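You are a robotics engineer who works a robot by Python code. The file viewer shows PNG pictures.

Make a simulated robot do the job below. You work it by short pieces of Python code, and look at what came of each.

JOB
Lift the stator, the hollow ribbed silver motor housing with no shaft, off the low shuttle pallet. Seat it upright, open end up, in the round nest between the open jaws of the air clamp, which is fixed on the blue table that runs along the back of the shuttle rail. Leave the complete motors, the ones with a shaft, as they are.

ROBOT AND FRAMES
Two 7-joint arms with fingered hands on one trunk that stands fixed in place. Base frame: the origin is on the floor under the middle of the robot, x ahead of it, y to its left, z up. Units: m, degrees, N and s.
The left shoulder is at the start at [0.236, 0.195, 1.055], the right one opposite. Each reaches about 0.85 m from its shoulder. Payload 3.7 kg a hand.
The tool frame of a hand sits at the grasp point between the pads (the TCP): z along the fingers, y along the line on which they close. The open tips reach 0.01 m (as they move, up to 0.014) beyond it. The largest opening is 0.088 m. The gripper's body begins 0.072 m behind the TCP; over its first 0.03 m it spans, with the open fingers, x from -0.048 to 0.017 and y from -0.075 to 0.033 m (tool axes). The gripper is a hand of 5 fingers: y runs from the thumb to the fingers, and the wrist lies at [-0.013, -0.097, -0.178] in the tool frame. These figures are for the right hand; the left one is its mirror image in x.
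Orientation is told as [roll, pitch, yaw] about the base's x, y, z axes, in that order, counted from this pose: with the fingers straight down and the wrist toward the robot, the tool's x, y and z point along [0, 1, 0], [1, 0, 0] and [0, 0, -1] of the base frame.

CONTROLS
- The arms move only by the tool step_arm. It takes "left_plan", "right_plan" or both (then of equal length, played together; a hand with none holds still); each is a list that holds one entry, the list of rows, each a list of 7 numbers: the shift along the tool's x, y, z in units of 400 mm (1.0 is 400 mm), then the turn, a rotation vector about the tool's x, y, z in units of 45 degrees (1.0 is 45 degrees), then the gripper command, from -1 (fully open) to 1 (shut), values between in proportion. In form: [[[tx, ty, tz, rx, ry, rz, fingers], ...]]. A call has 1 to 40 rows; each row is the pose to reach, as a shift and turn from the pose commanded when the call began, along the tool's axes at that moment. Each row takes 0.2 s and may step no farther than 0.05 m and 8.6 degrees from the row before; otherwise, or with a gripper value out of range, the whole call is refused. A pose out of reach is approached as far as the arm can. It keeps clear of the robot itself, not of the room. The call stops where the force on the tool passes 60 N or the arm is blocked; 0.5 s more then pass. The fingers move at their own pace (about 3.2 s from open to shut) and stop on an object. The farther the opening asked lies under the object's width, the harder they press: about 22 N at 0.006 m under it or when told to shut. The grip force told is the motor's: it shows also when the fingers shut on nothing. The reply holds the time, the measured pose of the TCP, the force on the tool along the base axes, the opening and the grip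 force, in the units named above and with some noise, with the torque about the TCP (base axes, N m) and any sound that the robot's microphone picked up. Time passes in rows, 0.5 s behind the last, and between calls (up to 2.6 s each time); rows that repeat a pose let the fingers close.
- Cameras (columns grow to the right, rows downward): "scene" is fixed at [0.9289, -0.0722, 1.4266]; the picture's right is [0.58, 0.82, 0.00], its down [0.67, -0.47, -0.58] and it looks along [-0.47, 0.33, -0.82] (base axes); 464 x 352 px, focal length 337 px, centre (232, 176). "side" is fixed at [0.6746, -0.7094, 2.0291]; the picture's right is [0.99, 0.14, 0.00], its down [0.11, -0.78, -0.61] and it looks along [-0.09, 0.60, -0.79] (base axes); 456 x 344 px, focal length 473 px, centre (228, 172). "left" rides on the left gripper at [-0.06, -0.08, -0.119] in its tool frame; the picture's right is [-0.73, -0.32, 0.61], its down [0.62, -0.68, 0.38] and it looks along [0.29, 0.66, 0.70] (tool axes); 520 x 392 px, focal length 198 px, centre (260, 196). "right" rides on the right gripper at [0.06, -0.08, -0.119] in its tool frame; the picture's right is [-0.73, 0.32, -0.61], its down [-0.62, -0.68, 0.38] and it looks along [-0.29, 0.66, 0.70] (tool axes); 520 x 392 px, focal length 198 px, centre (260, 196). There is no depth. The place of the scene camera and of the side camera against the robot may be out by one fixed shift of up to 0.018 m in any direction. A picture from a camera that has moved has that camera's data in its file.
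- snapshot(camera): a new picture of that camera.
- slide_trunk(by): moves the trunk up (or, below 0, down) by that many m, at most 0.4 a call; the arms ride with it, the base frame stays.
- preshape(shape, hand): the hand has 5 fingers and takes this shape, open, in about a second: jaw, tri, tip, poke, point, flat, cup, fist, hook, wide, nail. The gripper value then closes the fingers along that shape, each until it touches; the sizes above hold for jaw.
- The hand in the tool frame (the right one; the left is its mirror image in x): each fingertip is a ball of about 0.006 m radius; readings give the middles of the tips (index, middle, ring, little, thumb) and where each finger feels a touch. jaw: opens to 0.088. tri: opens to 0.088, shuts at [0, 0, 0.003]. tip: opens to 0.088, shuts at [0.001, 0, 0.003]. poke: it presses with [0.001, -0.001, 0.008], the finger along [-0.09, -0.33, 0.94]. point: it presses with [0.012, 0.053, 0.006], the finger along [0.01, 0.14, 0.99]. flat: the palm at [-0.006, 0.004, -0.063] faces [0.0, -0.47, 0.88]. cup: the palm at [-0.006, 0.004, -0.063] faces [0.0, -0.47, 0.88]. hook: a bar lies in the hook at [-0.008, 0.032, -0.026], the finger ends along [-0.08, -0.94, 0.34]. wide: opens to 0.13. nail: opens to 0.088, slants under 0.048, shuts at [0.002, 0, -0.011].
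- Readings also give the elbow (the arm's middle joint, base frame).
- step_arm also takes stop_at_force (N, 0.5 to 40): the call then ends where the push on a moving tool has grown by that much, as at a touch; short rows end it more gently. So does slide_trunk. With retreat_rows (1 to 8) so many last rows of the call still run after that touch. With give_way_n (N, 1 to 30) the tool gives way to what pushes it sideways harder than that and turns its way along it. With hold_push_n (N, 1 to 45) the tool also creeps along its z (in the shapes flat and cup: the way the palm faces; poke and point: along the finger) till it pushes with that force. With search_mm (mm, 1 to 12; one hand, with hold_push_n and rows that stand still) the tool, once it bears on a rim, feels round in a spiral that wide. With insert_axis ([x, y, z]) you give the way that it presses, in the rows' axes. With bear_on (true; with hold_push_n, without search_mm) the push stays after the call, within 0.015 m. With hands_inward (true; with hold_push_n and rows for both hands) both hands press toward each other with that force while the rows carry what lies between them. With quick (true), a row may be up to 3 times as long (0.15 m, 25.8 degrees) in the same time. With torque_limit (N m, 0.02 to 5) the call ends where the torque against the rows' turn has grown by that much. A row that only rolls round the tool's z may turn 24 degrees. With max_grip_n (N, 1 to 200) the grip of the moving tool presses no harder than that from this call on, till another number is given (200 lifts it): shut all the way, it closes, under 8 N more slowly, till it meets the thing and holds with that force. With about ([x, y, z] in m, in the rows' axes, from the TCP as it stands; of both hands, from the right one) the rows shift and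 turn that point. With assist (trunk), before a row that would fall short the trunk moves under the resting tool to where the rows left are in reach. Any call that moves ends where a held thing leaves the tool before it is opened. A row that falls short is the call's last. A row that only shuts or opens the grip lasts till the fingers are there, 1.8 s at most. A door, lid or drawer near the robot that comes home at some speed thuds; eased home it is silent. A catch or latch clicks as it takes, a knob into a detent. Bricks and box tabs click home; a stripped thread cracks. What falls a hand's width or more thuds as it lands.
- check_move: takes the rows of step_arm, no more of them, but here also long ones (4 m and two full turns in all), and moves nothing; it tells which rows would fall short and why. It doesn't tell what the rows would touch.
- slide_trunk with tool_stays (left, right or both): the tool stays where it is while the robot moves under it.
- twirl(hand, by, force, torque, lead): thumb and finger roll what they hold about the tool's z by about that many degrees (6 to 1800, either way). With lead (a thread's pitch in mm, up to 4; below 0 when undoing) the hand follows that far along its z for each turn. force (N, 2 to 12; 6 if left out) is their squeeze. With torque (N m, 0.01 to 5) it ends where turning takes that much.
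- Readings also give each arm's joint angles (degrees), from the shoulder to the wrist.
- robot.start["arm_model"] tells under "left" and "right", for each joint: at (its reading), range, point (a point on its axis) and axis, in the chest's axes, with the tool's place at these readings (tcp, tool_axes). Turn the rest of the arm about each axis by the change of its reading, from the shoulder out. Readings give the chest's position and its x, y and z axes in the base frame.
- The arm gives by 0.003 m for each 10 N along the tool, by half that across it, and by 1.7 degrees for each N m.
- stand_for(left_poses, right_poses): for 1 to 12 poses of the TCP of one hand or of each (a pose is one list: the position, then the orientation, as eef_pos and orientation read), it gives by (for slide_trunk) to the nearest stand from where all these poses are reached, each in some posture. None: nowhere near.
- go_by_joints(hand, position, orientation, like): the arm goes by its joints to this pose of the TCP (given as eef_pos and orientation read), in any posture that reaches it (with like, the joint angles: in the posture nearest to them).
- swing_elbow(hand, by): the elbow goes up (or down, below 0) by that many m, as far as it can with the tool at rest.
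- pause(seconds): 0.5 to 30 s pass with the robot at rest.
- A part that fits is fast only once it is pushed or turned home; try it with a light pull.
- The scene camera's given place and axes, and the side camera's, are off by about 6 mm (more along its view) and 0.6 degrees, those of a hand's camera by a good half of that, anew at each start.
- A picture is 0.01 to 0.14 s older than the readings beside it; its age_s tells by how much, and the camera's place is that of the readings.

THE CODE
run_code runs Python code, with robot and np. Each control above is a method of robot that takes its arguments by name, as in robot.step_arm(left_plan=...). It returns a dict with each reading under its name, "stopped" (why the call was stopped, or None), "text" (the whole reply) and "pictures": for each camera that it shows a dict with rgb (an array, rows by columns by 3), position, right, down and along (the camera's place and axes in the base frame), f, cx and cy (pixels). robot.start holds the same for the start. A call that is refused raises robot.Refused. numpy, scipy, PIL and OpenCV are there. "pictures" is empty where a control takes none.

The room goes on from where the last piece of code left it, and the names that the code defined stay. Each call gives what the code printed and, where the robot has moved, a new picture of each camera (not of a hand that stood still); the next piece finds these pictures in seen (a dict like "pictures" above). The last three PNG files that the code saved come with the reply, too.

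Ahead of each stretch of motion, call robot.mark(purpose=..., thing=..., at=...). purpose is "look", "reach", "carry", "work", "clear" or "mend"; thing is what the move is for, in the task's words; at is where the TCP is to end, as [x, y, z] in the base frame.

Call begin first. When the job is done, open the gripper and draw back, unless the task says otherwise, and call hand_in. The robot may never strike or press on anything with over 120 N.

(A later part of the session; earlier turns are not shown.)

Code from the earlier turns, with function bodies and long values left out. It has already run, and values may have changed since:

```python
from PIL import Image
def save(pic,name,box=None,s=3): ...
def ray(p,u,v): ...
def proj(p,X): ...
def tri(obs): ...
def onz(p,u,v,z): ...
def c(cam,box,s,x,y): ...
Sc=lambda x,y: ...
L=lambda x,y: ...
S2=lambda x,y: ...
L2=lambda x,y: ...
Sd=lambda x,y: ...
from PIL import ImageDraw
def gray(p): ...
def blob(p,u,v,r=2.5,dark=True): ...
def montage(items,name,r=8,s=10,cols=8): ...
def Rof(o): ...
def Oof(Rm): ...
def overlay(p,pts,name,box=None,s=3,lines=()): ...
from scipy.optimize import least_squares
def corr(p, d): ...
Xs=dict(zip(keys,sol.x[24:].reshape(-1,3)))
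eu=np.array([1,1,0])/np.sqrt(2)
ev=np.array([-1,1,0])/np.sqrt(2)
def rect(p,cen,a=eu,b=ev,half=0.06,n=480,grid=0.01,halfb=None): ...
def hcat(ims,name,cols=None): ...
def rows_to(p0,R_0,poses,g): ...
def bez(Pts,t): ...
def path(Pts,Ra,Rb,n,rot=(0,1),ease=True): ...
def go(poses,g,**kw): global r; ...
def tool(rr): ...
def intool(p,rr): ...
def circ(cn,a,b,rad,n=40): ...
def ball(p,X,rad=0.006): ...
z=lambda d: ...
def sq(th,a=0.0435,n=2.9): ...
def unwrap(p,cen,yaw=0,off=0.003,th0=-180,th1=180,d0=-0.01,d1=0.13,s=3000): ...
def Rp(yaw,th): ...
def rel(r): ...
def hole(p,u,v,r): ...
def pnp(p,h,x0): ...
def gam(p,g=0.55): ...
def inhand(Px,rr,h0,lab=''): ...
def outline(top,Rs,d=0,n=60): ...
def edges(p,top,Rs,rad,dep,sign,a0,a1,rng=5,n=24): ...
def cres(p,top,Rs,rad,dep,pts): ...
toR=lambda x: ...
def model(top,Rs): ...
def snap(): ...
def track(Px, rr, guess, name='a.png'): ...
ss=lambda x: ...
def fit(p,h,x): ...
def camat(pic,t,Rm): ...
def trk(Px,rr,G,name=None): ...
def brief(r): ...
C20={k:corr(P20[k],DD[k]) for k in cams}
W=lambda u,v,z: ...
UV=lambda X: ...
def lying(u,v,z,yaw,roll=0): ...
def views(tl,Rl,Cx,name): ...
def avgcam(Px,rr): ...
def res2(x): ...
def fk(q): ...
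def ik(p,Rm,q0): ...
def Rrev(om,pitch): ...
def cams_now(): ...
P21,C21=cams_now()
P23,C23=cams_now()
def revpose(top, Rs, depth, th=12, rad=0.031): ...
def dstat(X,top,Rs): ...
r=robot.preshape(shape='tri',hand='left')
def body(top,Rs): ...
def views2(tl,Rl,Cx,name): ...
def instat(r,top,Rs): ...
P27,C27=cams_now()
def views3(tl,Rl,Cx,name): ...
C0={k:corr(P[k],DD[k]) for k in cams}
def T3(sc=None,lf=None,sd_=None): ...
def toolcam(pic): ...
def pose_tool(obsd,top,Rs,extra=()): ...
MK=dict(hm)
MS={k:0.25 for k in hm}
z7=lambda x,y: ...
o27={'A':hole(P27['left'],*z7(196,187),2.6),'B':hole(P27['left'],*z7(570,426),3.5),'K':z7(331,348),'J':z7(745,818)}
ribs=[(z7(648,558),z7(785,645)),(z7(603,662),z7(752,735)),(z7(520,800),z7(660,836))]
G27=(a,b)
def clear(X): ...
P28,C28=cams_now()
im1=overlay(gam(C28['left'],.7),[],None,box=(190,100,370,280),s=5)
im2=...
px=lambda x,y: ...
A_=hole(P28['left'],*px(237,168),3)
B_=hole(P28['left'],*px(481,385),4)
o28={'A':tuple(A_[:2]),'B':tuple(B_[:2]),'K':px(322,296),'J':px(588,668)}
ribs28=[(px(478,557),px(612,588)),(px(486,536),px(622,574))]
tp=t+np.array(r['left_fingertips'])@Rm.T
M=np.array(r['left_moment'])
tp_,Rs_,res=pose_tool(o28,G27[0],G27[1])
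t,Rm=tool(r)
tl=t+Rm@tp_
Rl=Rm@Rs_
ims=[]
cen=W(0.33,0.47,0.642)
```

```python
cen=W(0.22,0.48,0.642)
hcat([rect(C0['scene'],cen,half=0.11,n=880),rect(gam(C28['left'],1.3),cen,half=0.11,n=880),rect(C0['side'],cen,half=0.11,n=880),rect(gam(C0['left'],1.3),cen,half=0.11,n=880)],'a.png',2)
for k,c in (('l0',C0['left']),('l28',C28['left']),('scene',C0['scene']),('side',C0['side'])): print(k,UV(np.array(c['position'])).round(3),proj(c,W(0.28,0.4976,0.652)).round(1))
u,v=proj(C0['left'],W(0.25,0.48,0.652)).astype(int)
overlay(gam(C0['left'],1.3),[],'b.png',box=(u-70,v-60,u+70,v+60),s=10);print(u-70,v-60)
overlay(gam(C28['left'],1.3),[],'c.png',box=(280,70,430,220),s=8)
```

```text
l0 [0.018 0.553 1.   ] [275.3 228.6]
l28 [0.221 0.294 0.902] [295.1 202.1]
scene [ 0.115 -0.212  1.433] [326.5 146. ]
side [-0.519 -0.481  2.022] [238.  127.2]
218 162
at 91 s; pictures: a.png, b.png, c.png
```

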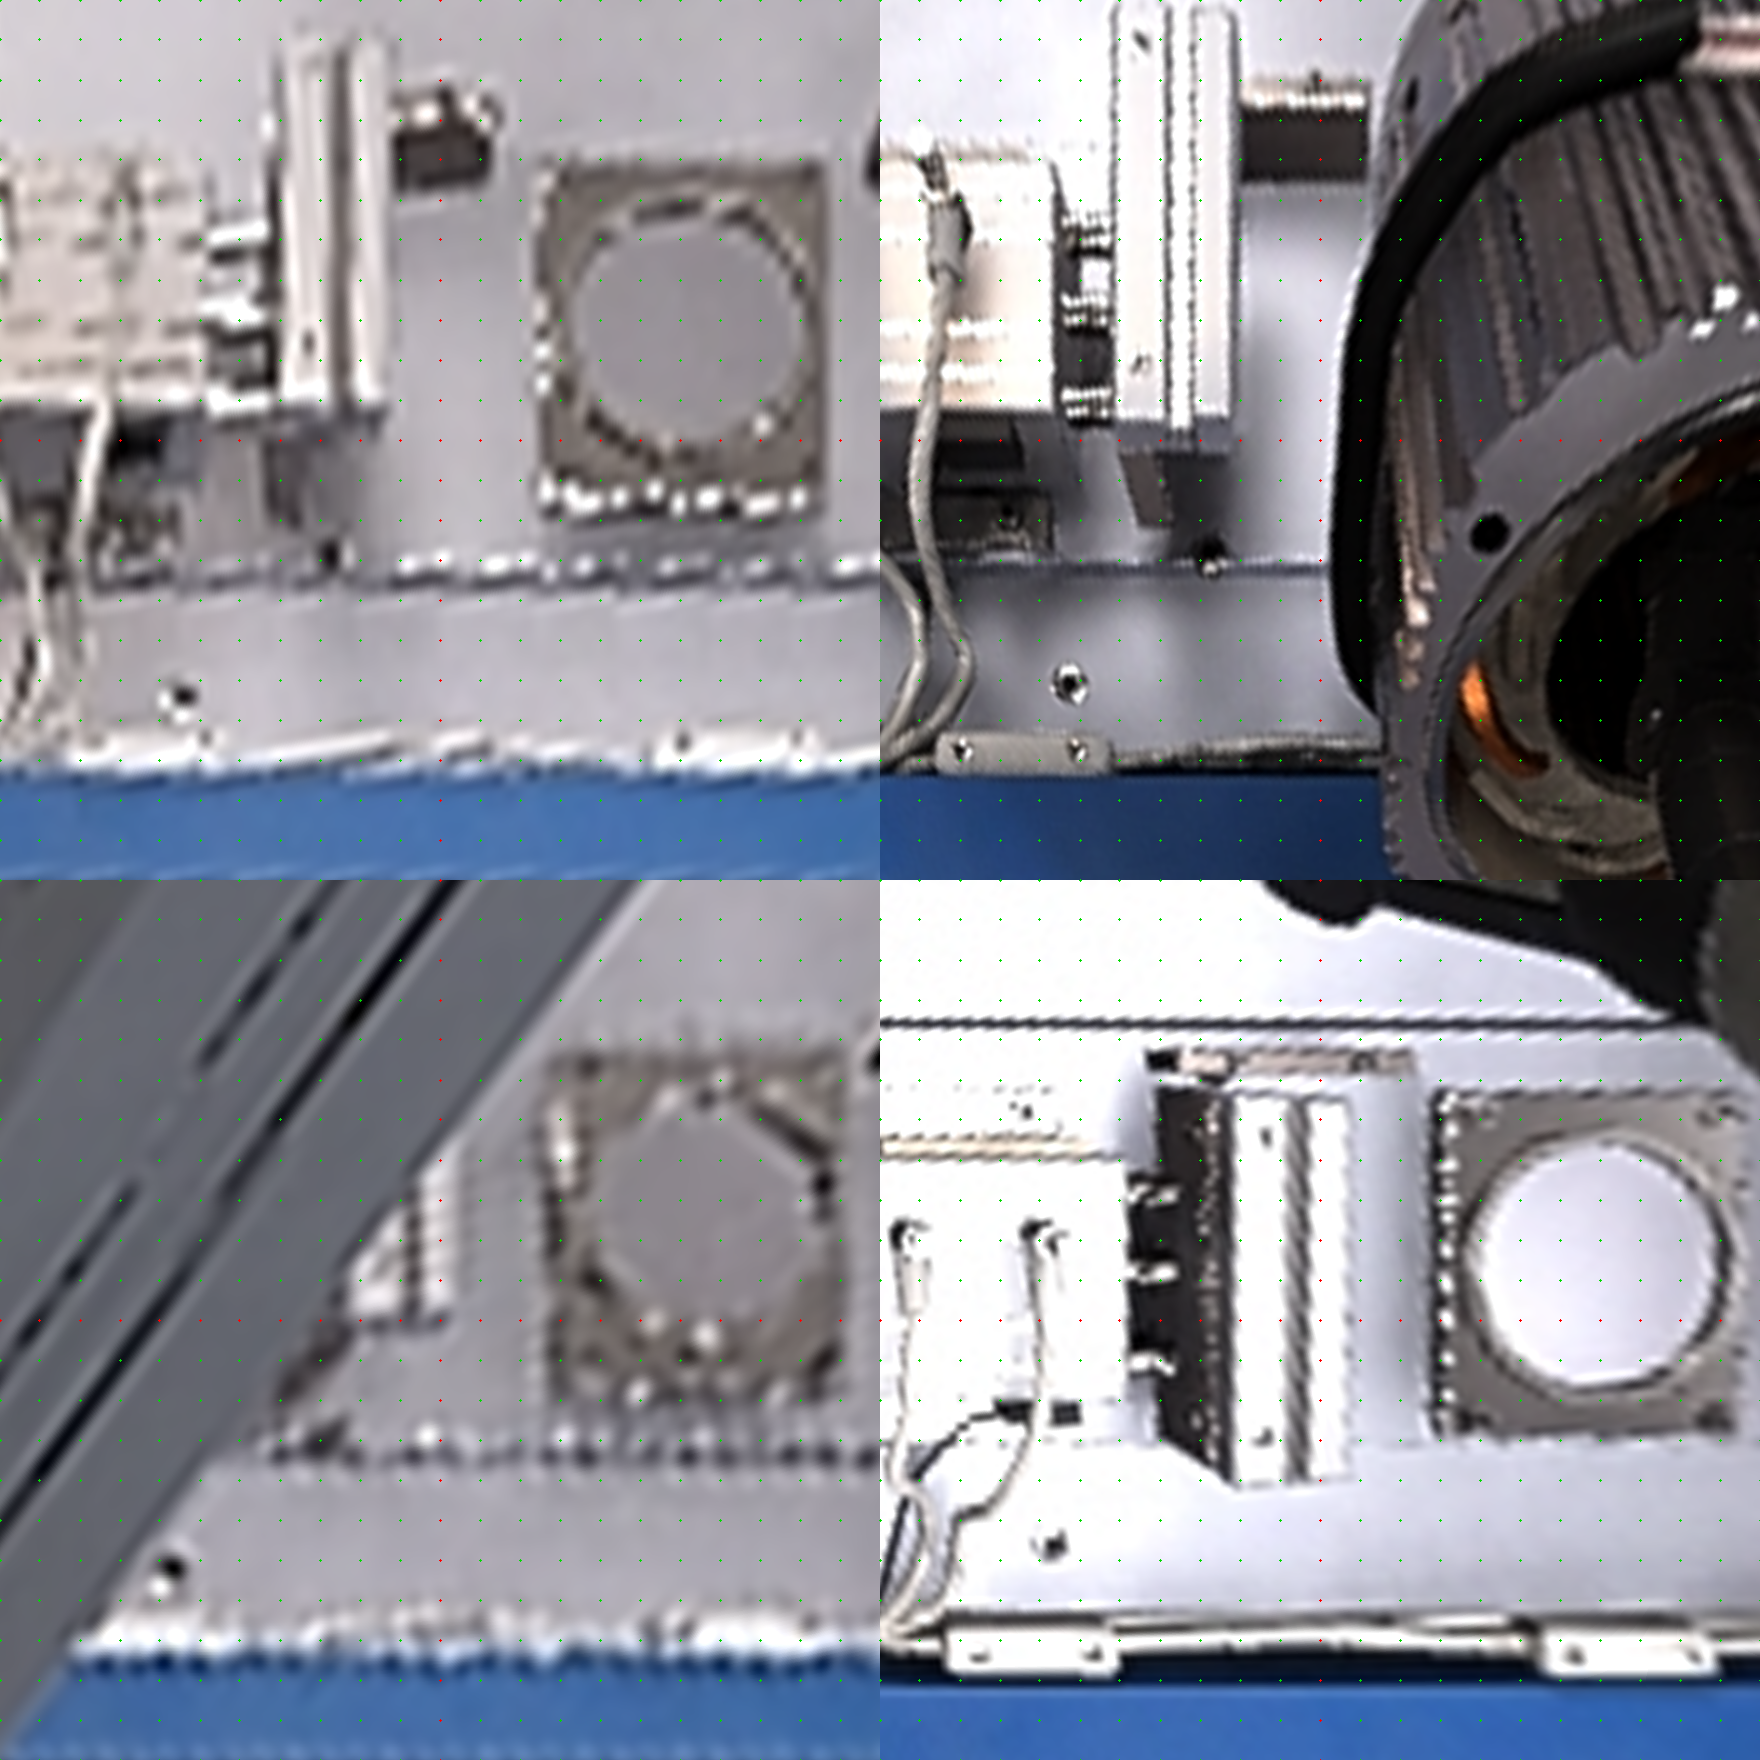

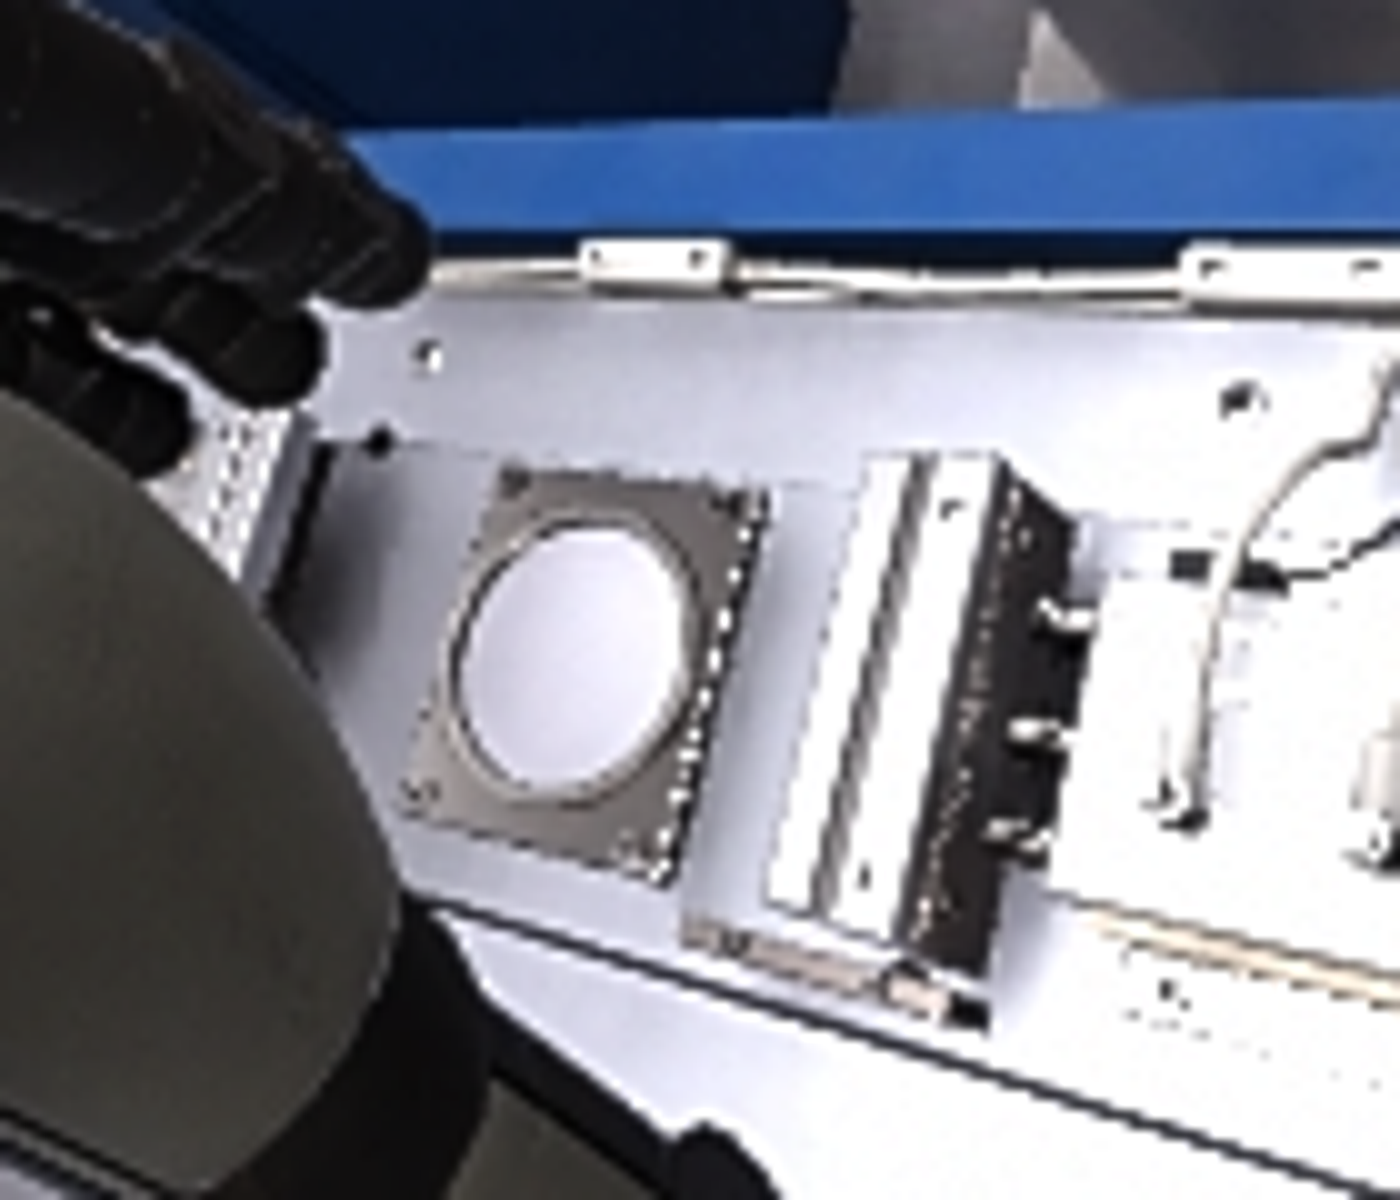

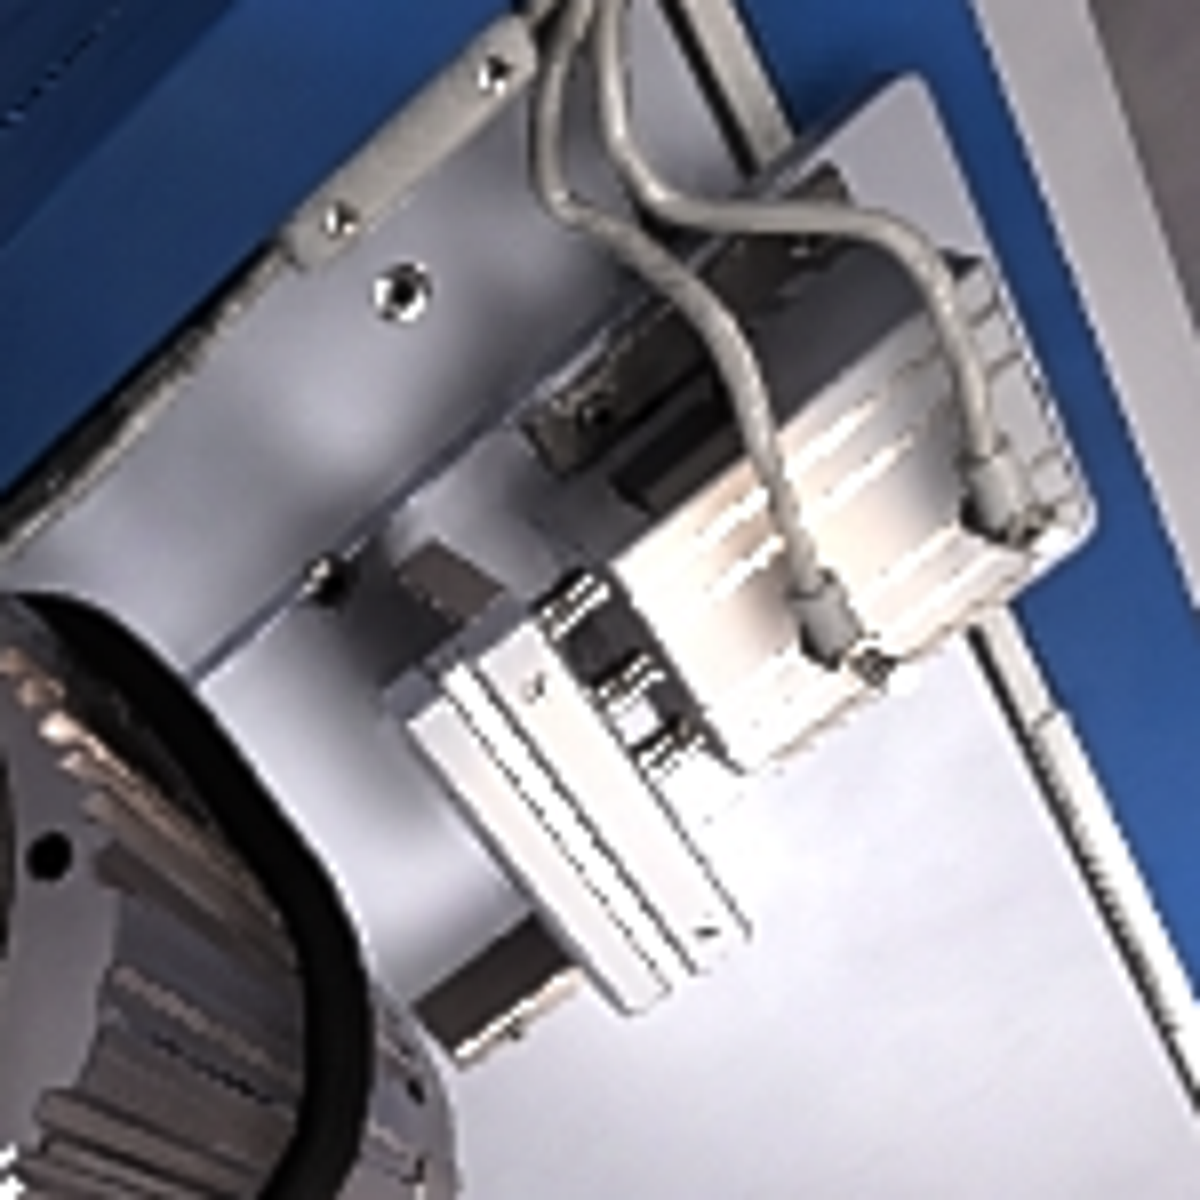

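```python
f0=lambda x,y:(218+x/10,162+y/10);f28=lambda x,y:(280+x/8,70+y/8)
fs=lambda x,y:tuple(proj(C0['scene'],W(0.22+(x-440)/4000,0.48-(y-440)/4000,0.642)))
F={'jh1':[(C0['left'],f0(950,507)),(C28['left'],f28(537,686)),(C0['scene'],fs(307,343))],
'jh2':[(C0['left'],f0(866,876)),(C28['left'],f28(708,932))],
'ts':[(C0['left'],f0(1240,398)),(C28['left'],f28(402,291)),(C0['scene'],fs(183,694))],
'c1':[(C0['left'],f0(1212,266)),(C28['left'],f28(338,218)),(C0['scene'],fs(207,739))],
'c2':[(C0['left'],f0(1366,266)),(C28['left'],f28(493,73)),(C0['scene'],fs(95,742))],
'jc1':[(C0['left'],f0(868,455)),(C28['left'],f28(407,722))],
'jc2':[(C0['left'],f0(765,902)),(C28['left'],f28(630,1015))],
'bs':[(C0['left'],f0(735,940)),(C28['left'],f28(517,1033))],
'es':[(C28['left'],f28(328,585)),(C0['scene'],fs(330,553))]}
def trif(obs,x0=W(.2,.45,.65)):
    s=least_squares(lambda X:np.concatenate([proj(c,X)-np.array(uv) for c,uv in obs]),x0);return s.x,s.fun
XF={}
for k,o in F.items():
    XF[k],res=trif(o);print(k,UV(XF[k]).round(4),res.round(1))
for z in (0.646,0.649,0.652,0.655):
    q=[UV(onz(C0['left'],*f0(*a),z)) for a in ((515,482),(726,500),(420,795),(630,850))]
    e=[UV(onz(C0['left'],*f0(*a),z)) for a in ((503,463),(768,488),(400,813),(665,886))]
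    s_=[UV(onz(C0['scene'],*fs(*a),z)) for a in ((540,495),(826,495),(540,160),(826,160))]
    print(z,'screws mean',np.mean(q,0).round(4),'corners',np.round(e,4)[:,:2].tolist(),'scene',np.mean(s_,0).round(4),np.round(s_,4)[:,:2].tolist())
```

```text
jh1 [0.1827 0.4631 0.6871] [-0.1  0.   0.  -0.   0.   0.1]
jh2 [0.183  0.5291 0.6876] [-0.3  0.1  0.1 -0.3]
ts [0.1558 0.4212 0.6362] [-0.2  0.1  0.  -0.2 -0.1 -0. ]
c1 [0.1608 0.399  0.6488] [-0.2  0.   0.1  0.  -0.2  0.2]
c2 [0.1331 0.3989 0.6491] [-0.3  0.1 -0.  -0.1 -0.2 -0. ]
jc1 [0.2011 0.4539 0.6855] [ 0.4 -0.1 -0.1  0.3]
jc2 [0.2015 0.5373 0.6854] [-0.2  0.   0.  -0.2]
bs [0.2181 0.5447 0.6653] [-0.5  0.1  0.1 -0.4]
es [0.193  0.4519 0.6411] [0.1 0.  0.1 0.2]
0.646 screws mean [0.2864 0.4938 0.646 ] corners [[0.3204, 0.4519], [0.2466, 0.4512], [0.3209, 0.5371], [0.2473, 0.5373]] scene [0.2799 0.5045 0.646 ] [[0.2443, 0.4628], [0.3155, 0.4628], [0.2443, 0.5461], [0.3155, 0.5461]]
0.649 screws mean [0.2841 0.4943 0.649 ] corners [[0.3178, 0.4528], [0.2447, 0.4521], [0.3183, 0.5372], [0.2453, 0.5374]] scene [0.2793 0.5017 0.649 ] [[0.2438, 0.4602], [0.3147, 0.4602], [0.2438, 0.5433], [0.3147, 0.5433]]
0.652 screws mean [0.2819 0.4948 0.652 ] corners [[0.3152, 0.4536], [0.2427, 0.453], [0.3157, 0.5374], [0.2434, 0.5376]] scene [0.2787 0.499  0.652 ] [[0.2434, 0.4577], [0.3139, 0.4577], [0.2434, 0.5404], [0.3139, 0.5404]]
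0.655 screws mean [0.2796 0.4953 0.655 ] corners [[0.3127, 0.4545], [0.2408, 0.4538], [0.3132, 0.5375], [0.2414, 0.5377]] scene [0.278  0.4963 0.655 ] [[0.2429, 0.4551], [0.3132, 0.4551], [0.2429, 0.5375], [0.3132, 0.5375]]
at 91 s; pictures: none, as the robot has not moved
```

```python
NC=W(0.2785,0.4958,0.655)
cand=[]
for k,v_ in list(globals().items()):
    if isinstance(v_,dict) and 'left' in v_ and isinstance(v_['left'],dict) and 'rgb' in v_['left']:
        p=v_['left'];d=NC-np.array(p['position']);uv=proj(p,NC)
        if d@np.array(p['along'])>0 and 0<uv[0]<520 and 0<uv[1]<392: cand.append((k,UV(np.array(p['position'])).round(3),uv.round()))
for c in cand: print(c)
ims=[]
for c in (C0['left'],C0['scene'],C0['side'],C28['side']):
    ims.append(rect(gam(c,1.0),NC,half=0.055,n=770,grid=0.05))
hcat(ims,'a.png',2)
u,v=proj(C0['left'],NC).astype(int)
im=Image.fromarray(np.asarray(C0['left']['rgb']).astype(np.uint8)).crop((u-26,v-26,u+26,v+26)).resize((936,936),Image.LANCZOS)
u,v=proj(C0['scene'],NC).astype(int)
im2=Image.fromarray(np.asarray(C0['scene']['rgb']).astype(np.uint8)).crop((u-18,v-18,u+18,v+18)).resize((936,936),Image.LANCZOS)
hcat([im,im2],'b.png',2)
```

```text
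('seen', array([0.217, 0.293, 0.907]), array([293., 202.]))
('P', array([0.012, 0.554, 1.002]), array([274., 228.]))
('C', array([0.017, 0.555, 1.001]), array([275., 226.]))
('C0', array([0.018, 0.553, 1.   ]), array([275., 228.]))
('P28', array([0.217, 0.293, 0.907]), array([293., 202.]))
('C28', array([0.221, 0.294, 0.902]), array([296., 202.]))
at 91 s; pictures: a.png, b.png
```

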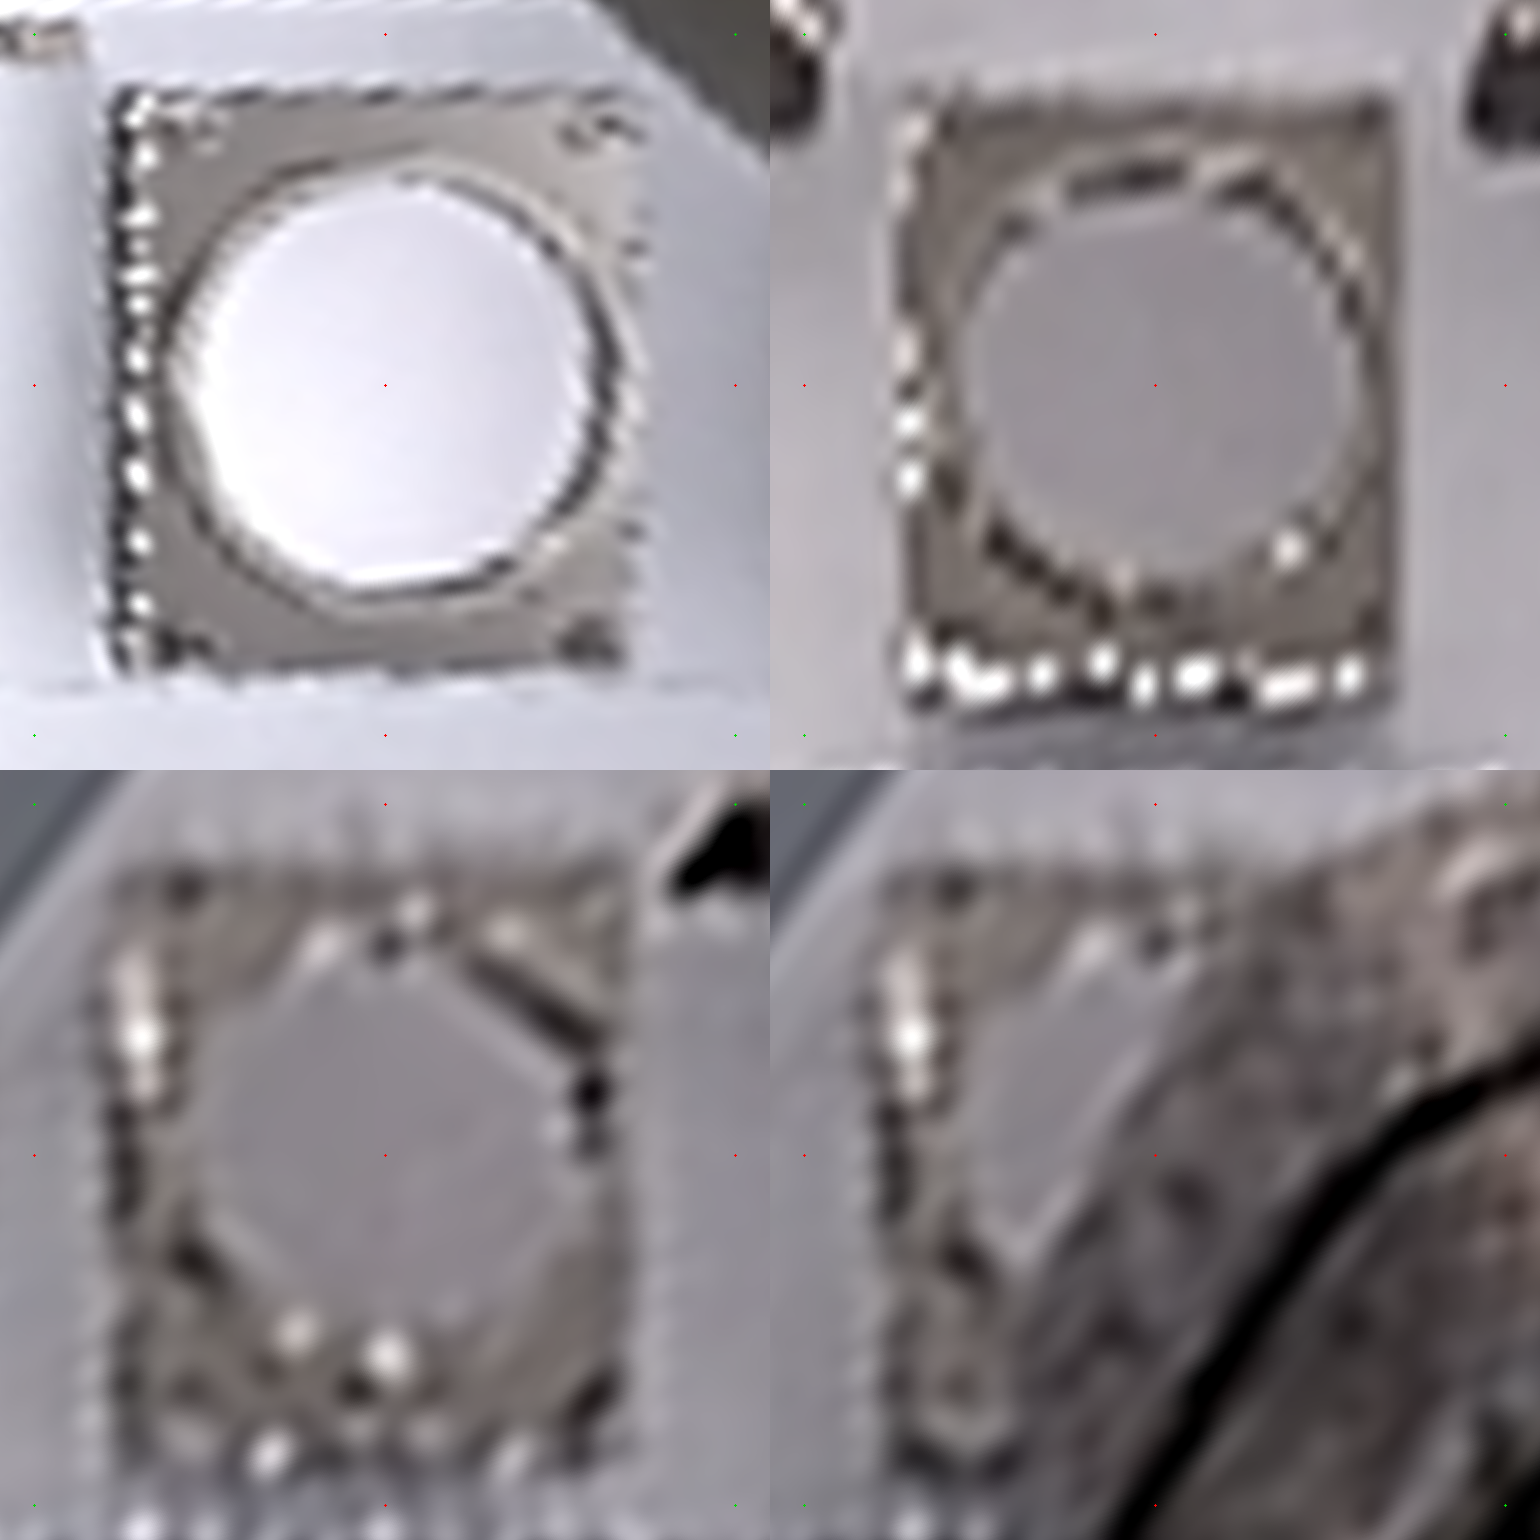

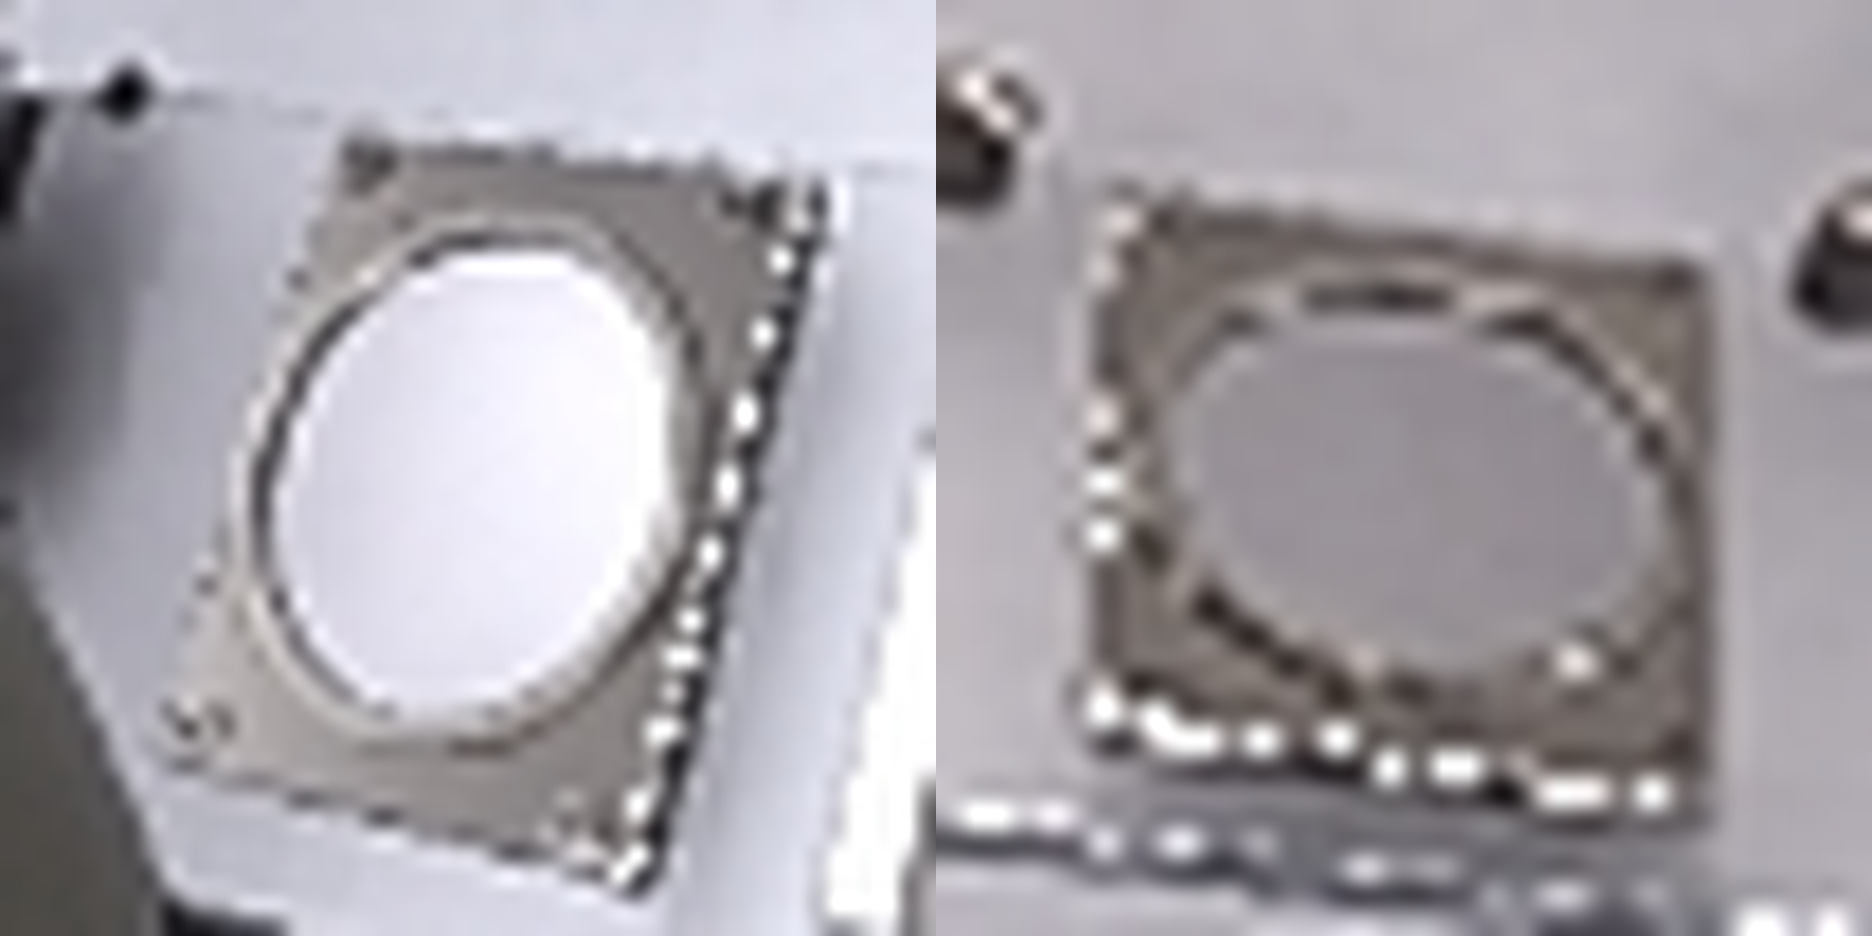

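```python
names=[k for k,v_ in globals().items() if isinstance(v_,dict) and 'left' in v_ and isinstance(v_['left'],dict) and 'rgb' in v_['left']]
print(names)
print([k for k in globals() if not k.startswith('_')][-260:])
Ps=[k for k in names if k.startswith('P')]
ims=[]
for k in Ps:
    im=Image.fromarray(np.asarray(globals()[k]['left']['rgb']).astype(np.uint8)).crop((130,60,450,380));ImageDraw.Draw(im).text((4,4),k,fill=(255,255,0));ims.append(im)
hcat(ims,'a.png',6)
```

```text
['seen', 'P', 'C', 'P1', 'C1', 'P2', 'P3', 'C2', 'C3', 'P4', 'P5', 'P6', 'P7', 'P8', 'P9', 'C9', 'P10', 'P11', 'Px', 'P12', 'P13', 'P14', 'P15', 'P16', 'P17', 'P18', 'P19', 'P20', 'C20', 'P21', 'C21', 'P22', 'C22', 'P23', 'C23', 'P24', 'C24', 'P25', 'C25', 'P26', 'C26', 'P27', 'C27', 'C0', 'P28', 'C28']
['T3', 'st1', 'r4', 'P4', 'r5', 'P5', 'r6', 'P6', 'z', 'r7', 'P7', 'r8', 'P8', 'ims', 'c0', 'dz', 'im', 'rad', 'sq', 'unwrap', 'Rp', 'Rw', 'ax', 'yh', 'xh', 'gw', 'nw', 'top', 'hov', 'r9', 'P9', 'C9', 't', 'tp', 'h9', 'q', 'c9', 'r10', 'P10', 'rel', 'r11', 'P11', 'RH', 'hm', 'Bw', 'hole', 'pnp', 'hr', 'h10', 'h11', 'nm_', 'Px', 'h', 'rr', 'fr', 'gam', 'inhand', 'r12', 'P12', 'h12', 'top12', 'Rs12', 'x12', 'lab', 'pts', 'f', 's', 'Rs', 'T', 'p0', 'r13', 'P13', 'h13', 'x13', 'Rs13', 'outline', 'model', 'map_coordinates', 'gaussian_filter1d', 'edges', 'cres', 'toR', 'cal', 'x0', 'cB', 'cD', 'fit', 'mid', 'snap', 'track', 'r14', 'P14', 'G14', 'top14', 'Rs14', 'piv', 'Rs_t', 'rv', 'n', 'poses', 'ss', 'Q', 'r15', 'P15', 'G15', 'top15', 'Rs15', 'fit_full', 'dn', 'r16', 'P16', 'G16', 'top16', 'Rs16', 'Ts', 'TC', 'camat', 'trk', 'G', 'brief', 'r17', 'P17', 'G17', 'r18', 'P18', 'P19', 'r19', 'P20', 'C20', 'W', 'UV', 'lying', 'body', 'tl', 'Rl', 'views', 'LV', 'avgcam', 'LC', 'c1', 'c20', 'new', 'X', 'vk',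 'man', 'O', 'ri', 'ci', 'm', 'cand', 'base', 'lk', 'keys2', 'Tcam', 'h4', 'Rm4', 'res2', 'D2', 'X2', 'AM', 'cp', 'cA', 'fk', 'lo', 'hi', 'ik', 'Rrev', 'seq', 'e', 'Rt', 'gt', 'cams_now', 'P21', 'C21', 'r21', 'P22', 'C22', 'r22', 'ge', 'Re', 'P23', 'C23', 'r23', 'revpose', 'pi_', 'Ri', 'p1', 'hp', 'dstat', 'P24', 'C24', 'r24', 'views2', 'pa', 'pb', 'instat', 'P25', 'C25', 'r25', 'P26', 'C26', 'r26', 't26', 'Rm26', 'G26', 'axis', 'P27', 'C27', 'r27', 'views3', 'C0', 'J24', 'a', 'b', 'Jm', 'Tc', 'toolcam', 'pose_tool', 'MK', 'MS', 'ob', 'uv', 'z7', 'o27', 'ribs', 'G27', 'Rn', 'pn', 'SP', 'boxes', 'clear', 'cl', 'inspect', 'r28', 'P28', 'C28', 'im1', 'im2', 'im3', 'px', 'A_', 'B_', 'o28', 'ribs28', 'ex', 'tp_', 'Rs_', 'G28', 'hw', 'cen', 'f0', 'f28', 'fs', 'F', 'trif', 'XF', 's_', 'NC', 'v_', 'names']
at 91 s; pictures: a.png
```

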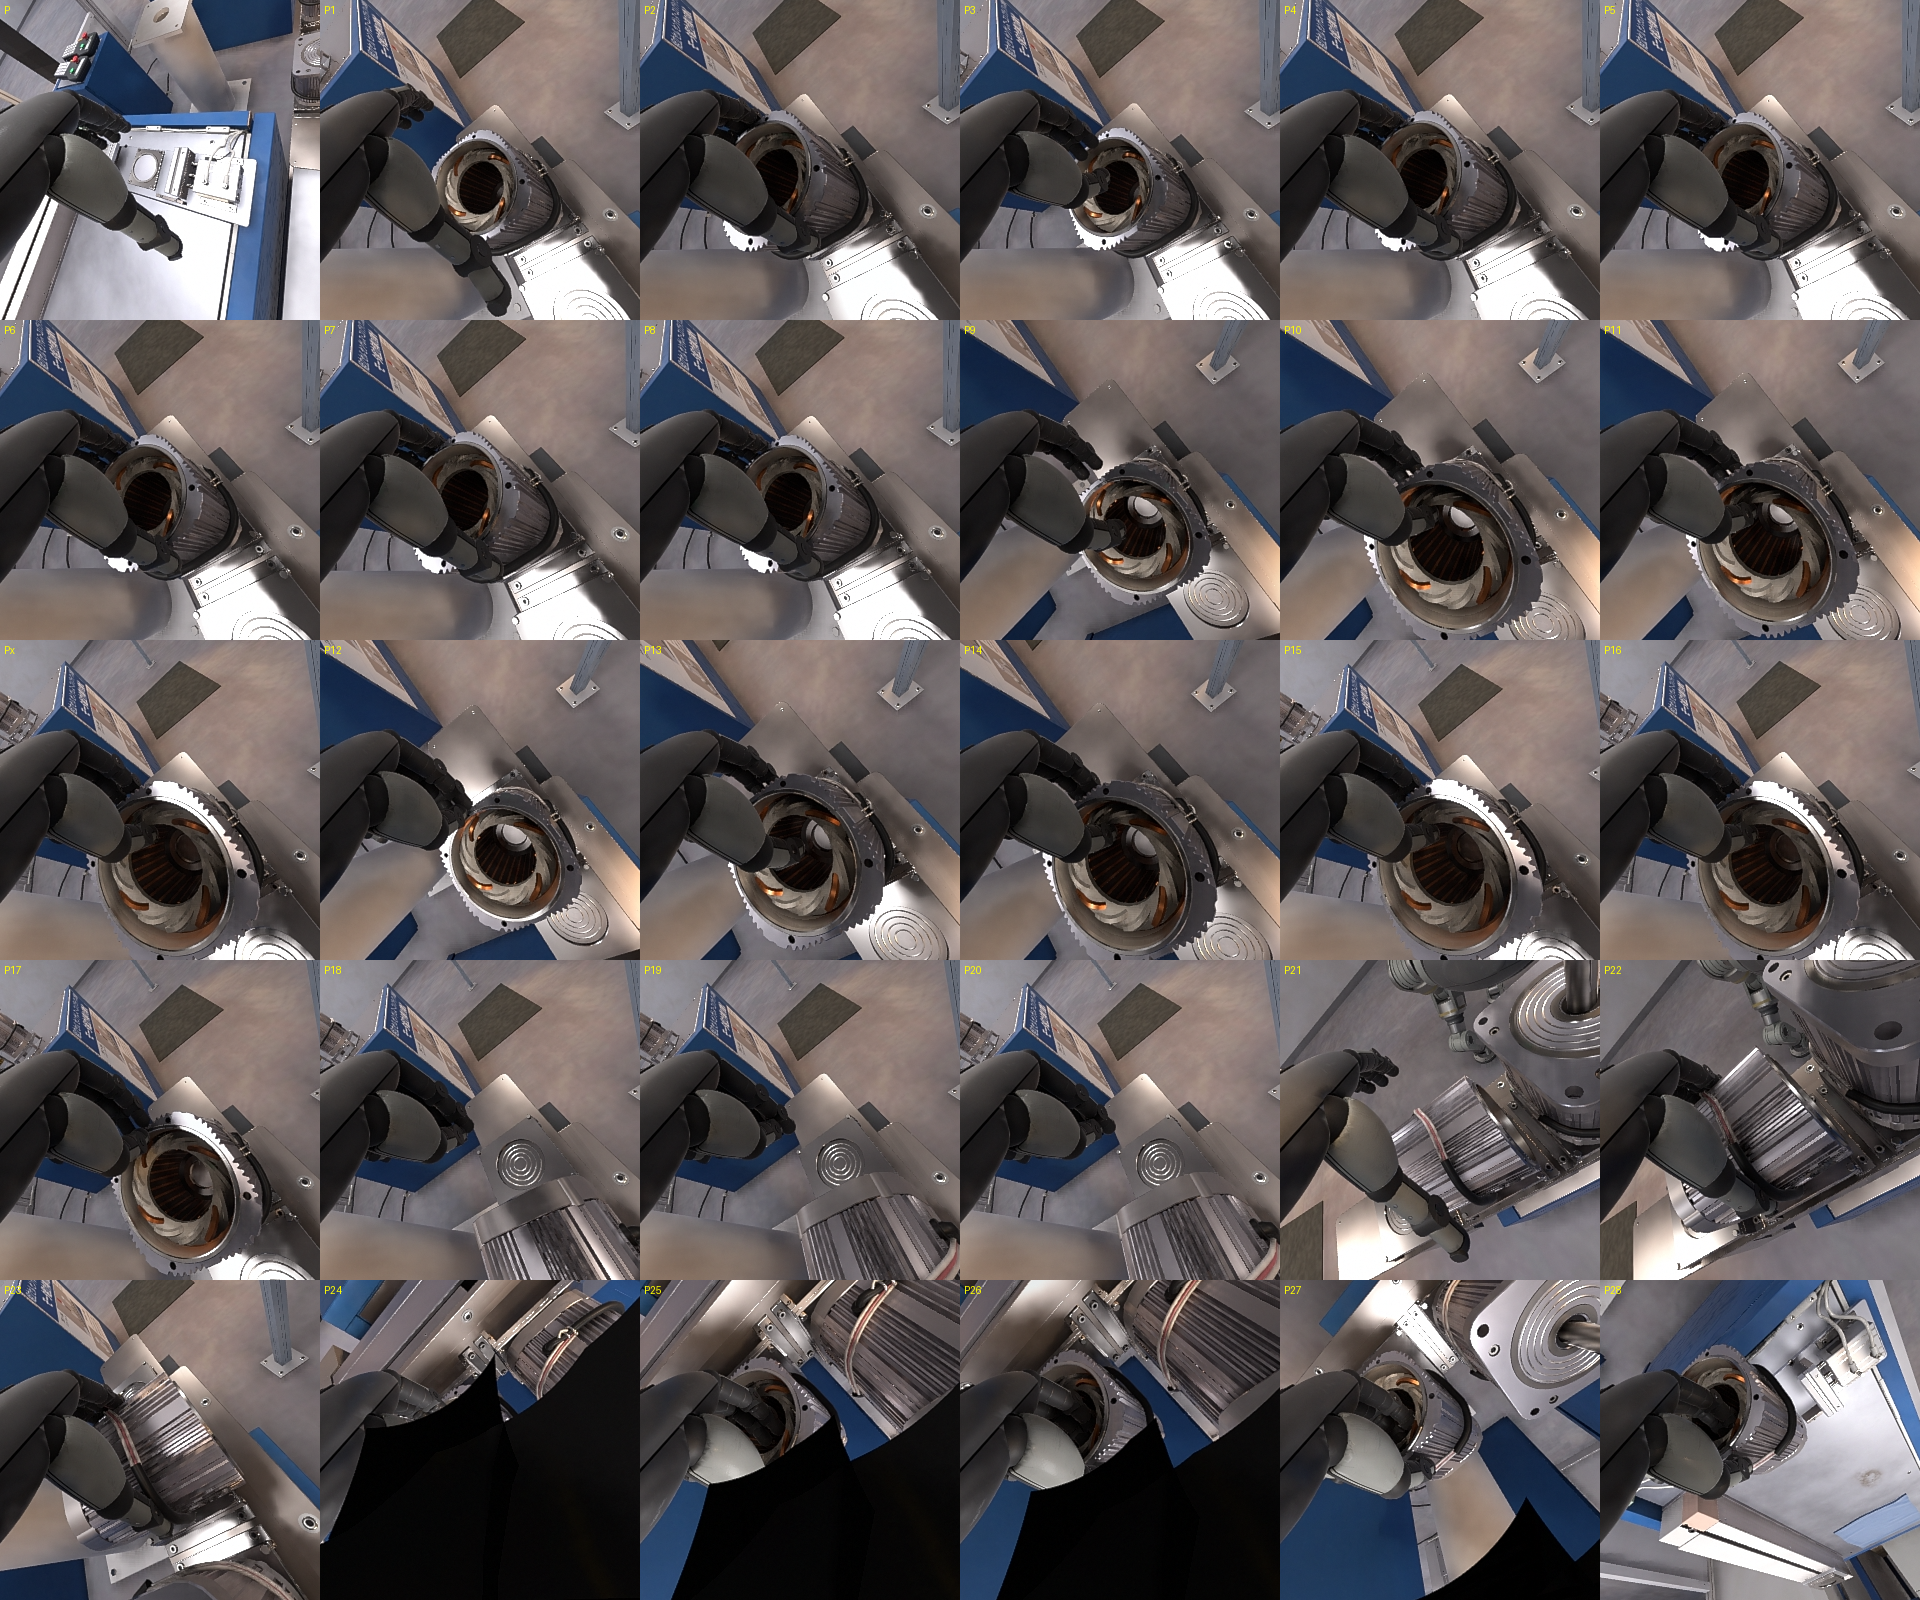

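```python
mh=np.array([UV(Xs[k]) for k in ('m1','m2','m3','m4')]);print(mh.round(4),mh.mean(0))
mc=W(*mh.mean(0))
hcat([rect(C27['left'],mc,half=0.06,n=720),rect(C21['left'],mc,half=0.06,n=720),rect(C20['left'],W(0,0,0.497),half=0.06,n=720),rect(gam(C28['right'],1.5),W(0,0,0.497),half=0.06,n=720)],'a.png',2)
ims=[overlay(gam(C20['left'],.8),[],None,box=(270,230,450,392),s=5)]
for Cx in (C20,C23,C27):
    u,v=proj(Cx['right'],W(0.0,0.09,0.54)).astype(int);ims.append(overlay(gam(Cx['right'],.9),[],None,box=(max(u-50,0),v-45,max(u-50,0)+100,v+45),s=9))
hcat(ims,'b.png',2)
```

```text
[[-0.0366  0.2708  0.6123]
 [ 0.0365  0.2706  0.6124]
 [ 0.0364  0.1983  0.6126]
 [-0.0365  0.1983  0.6125]] [-0.      0.2345  0.6125]
at 91 s; pictures: a.png, b.png
```

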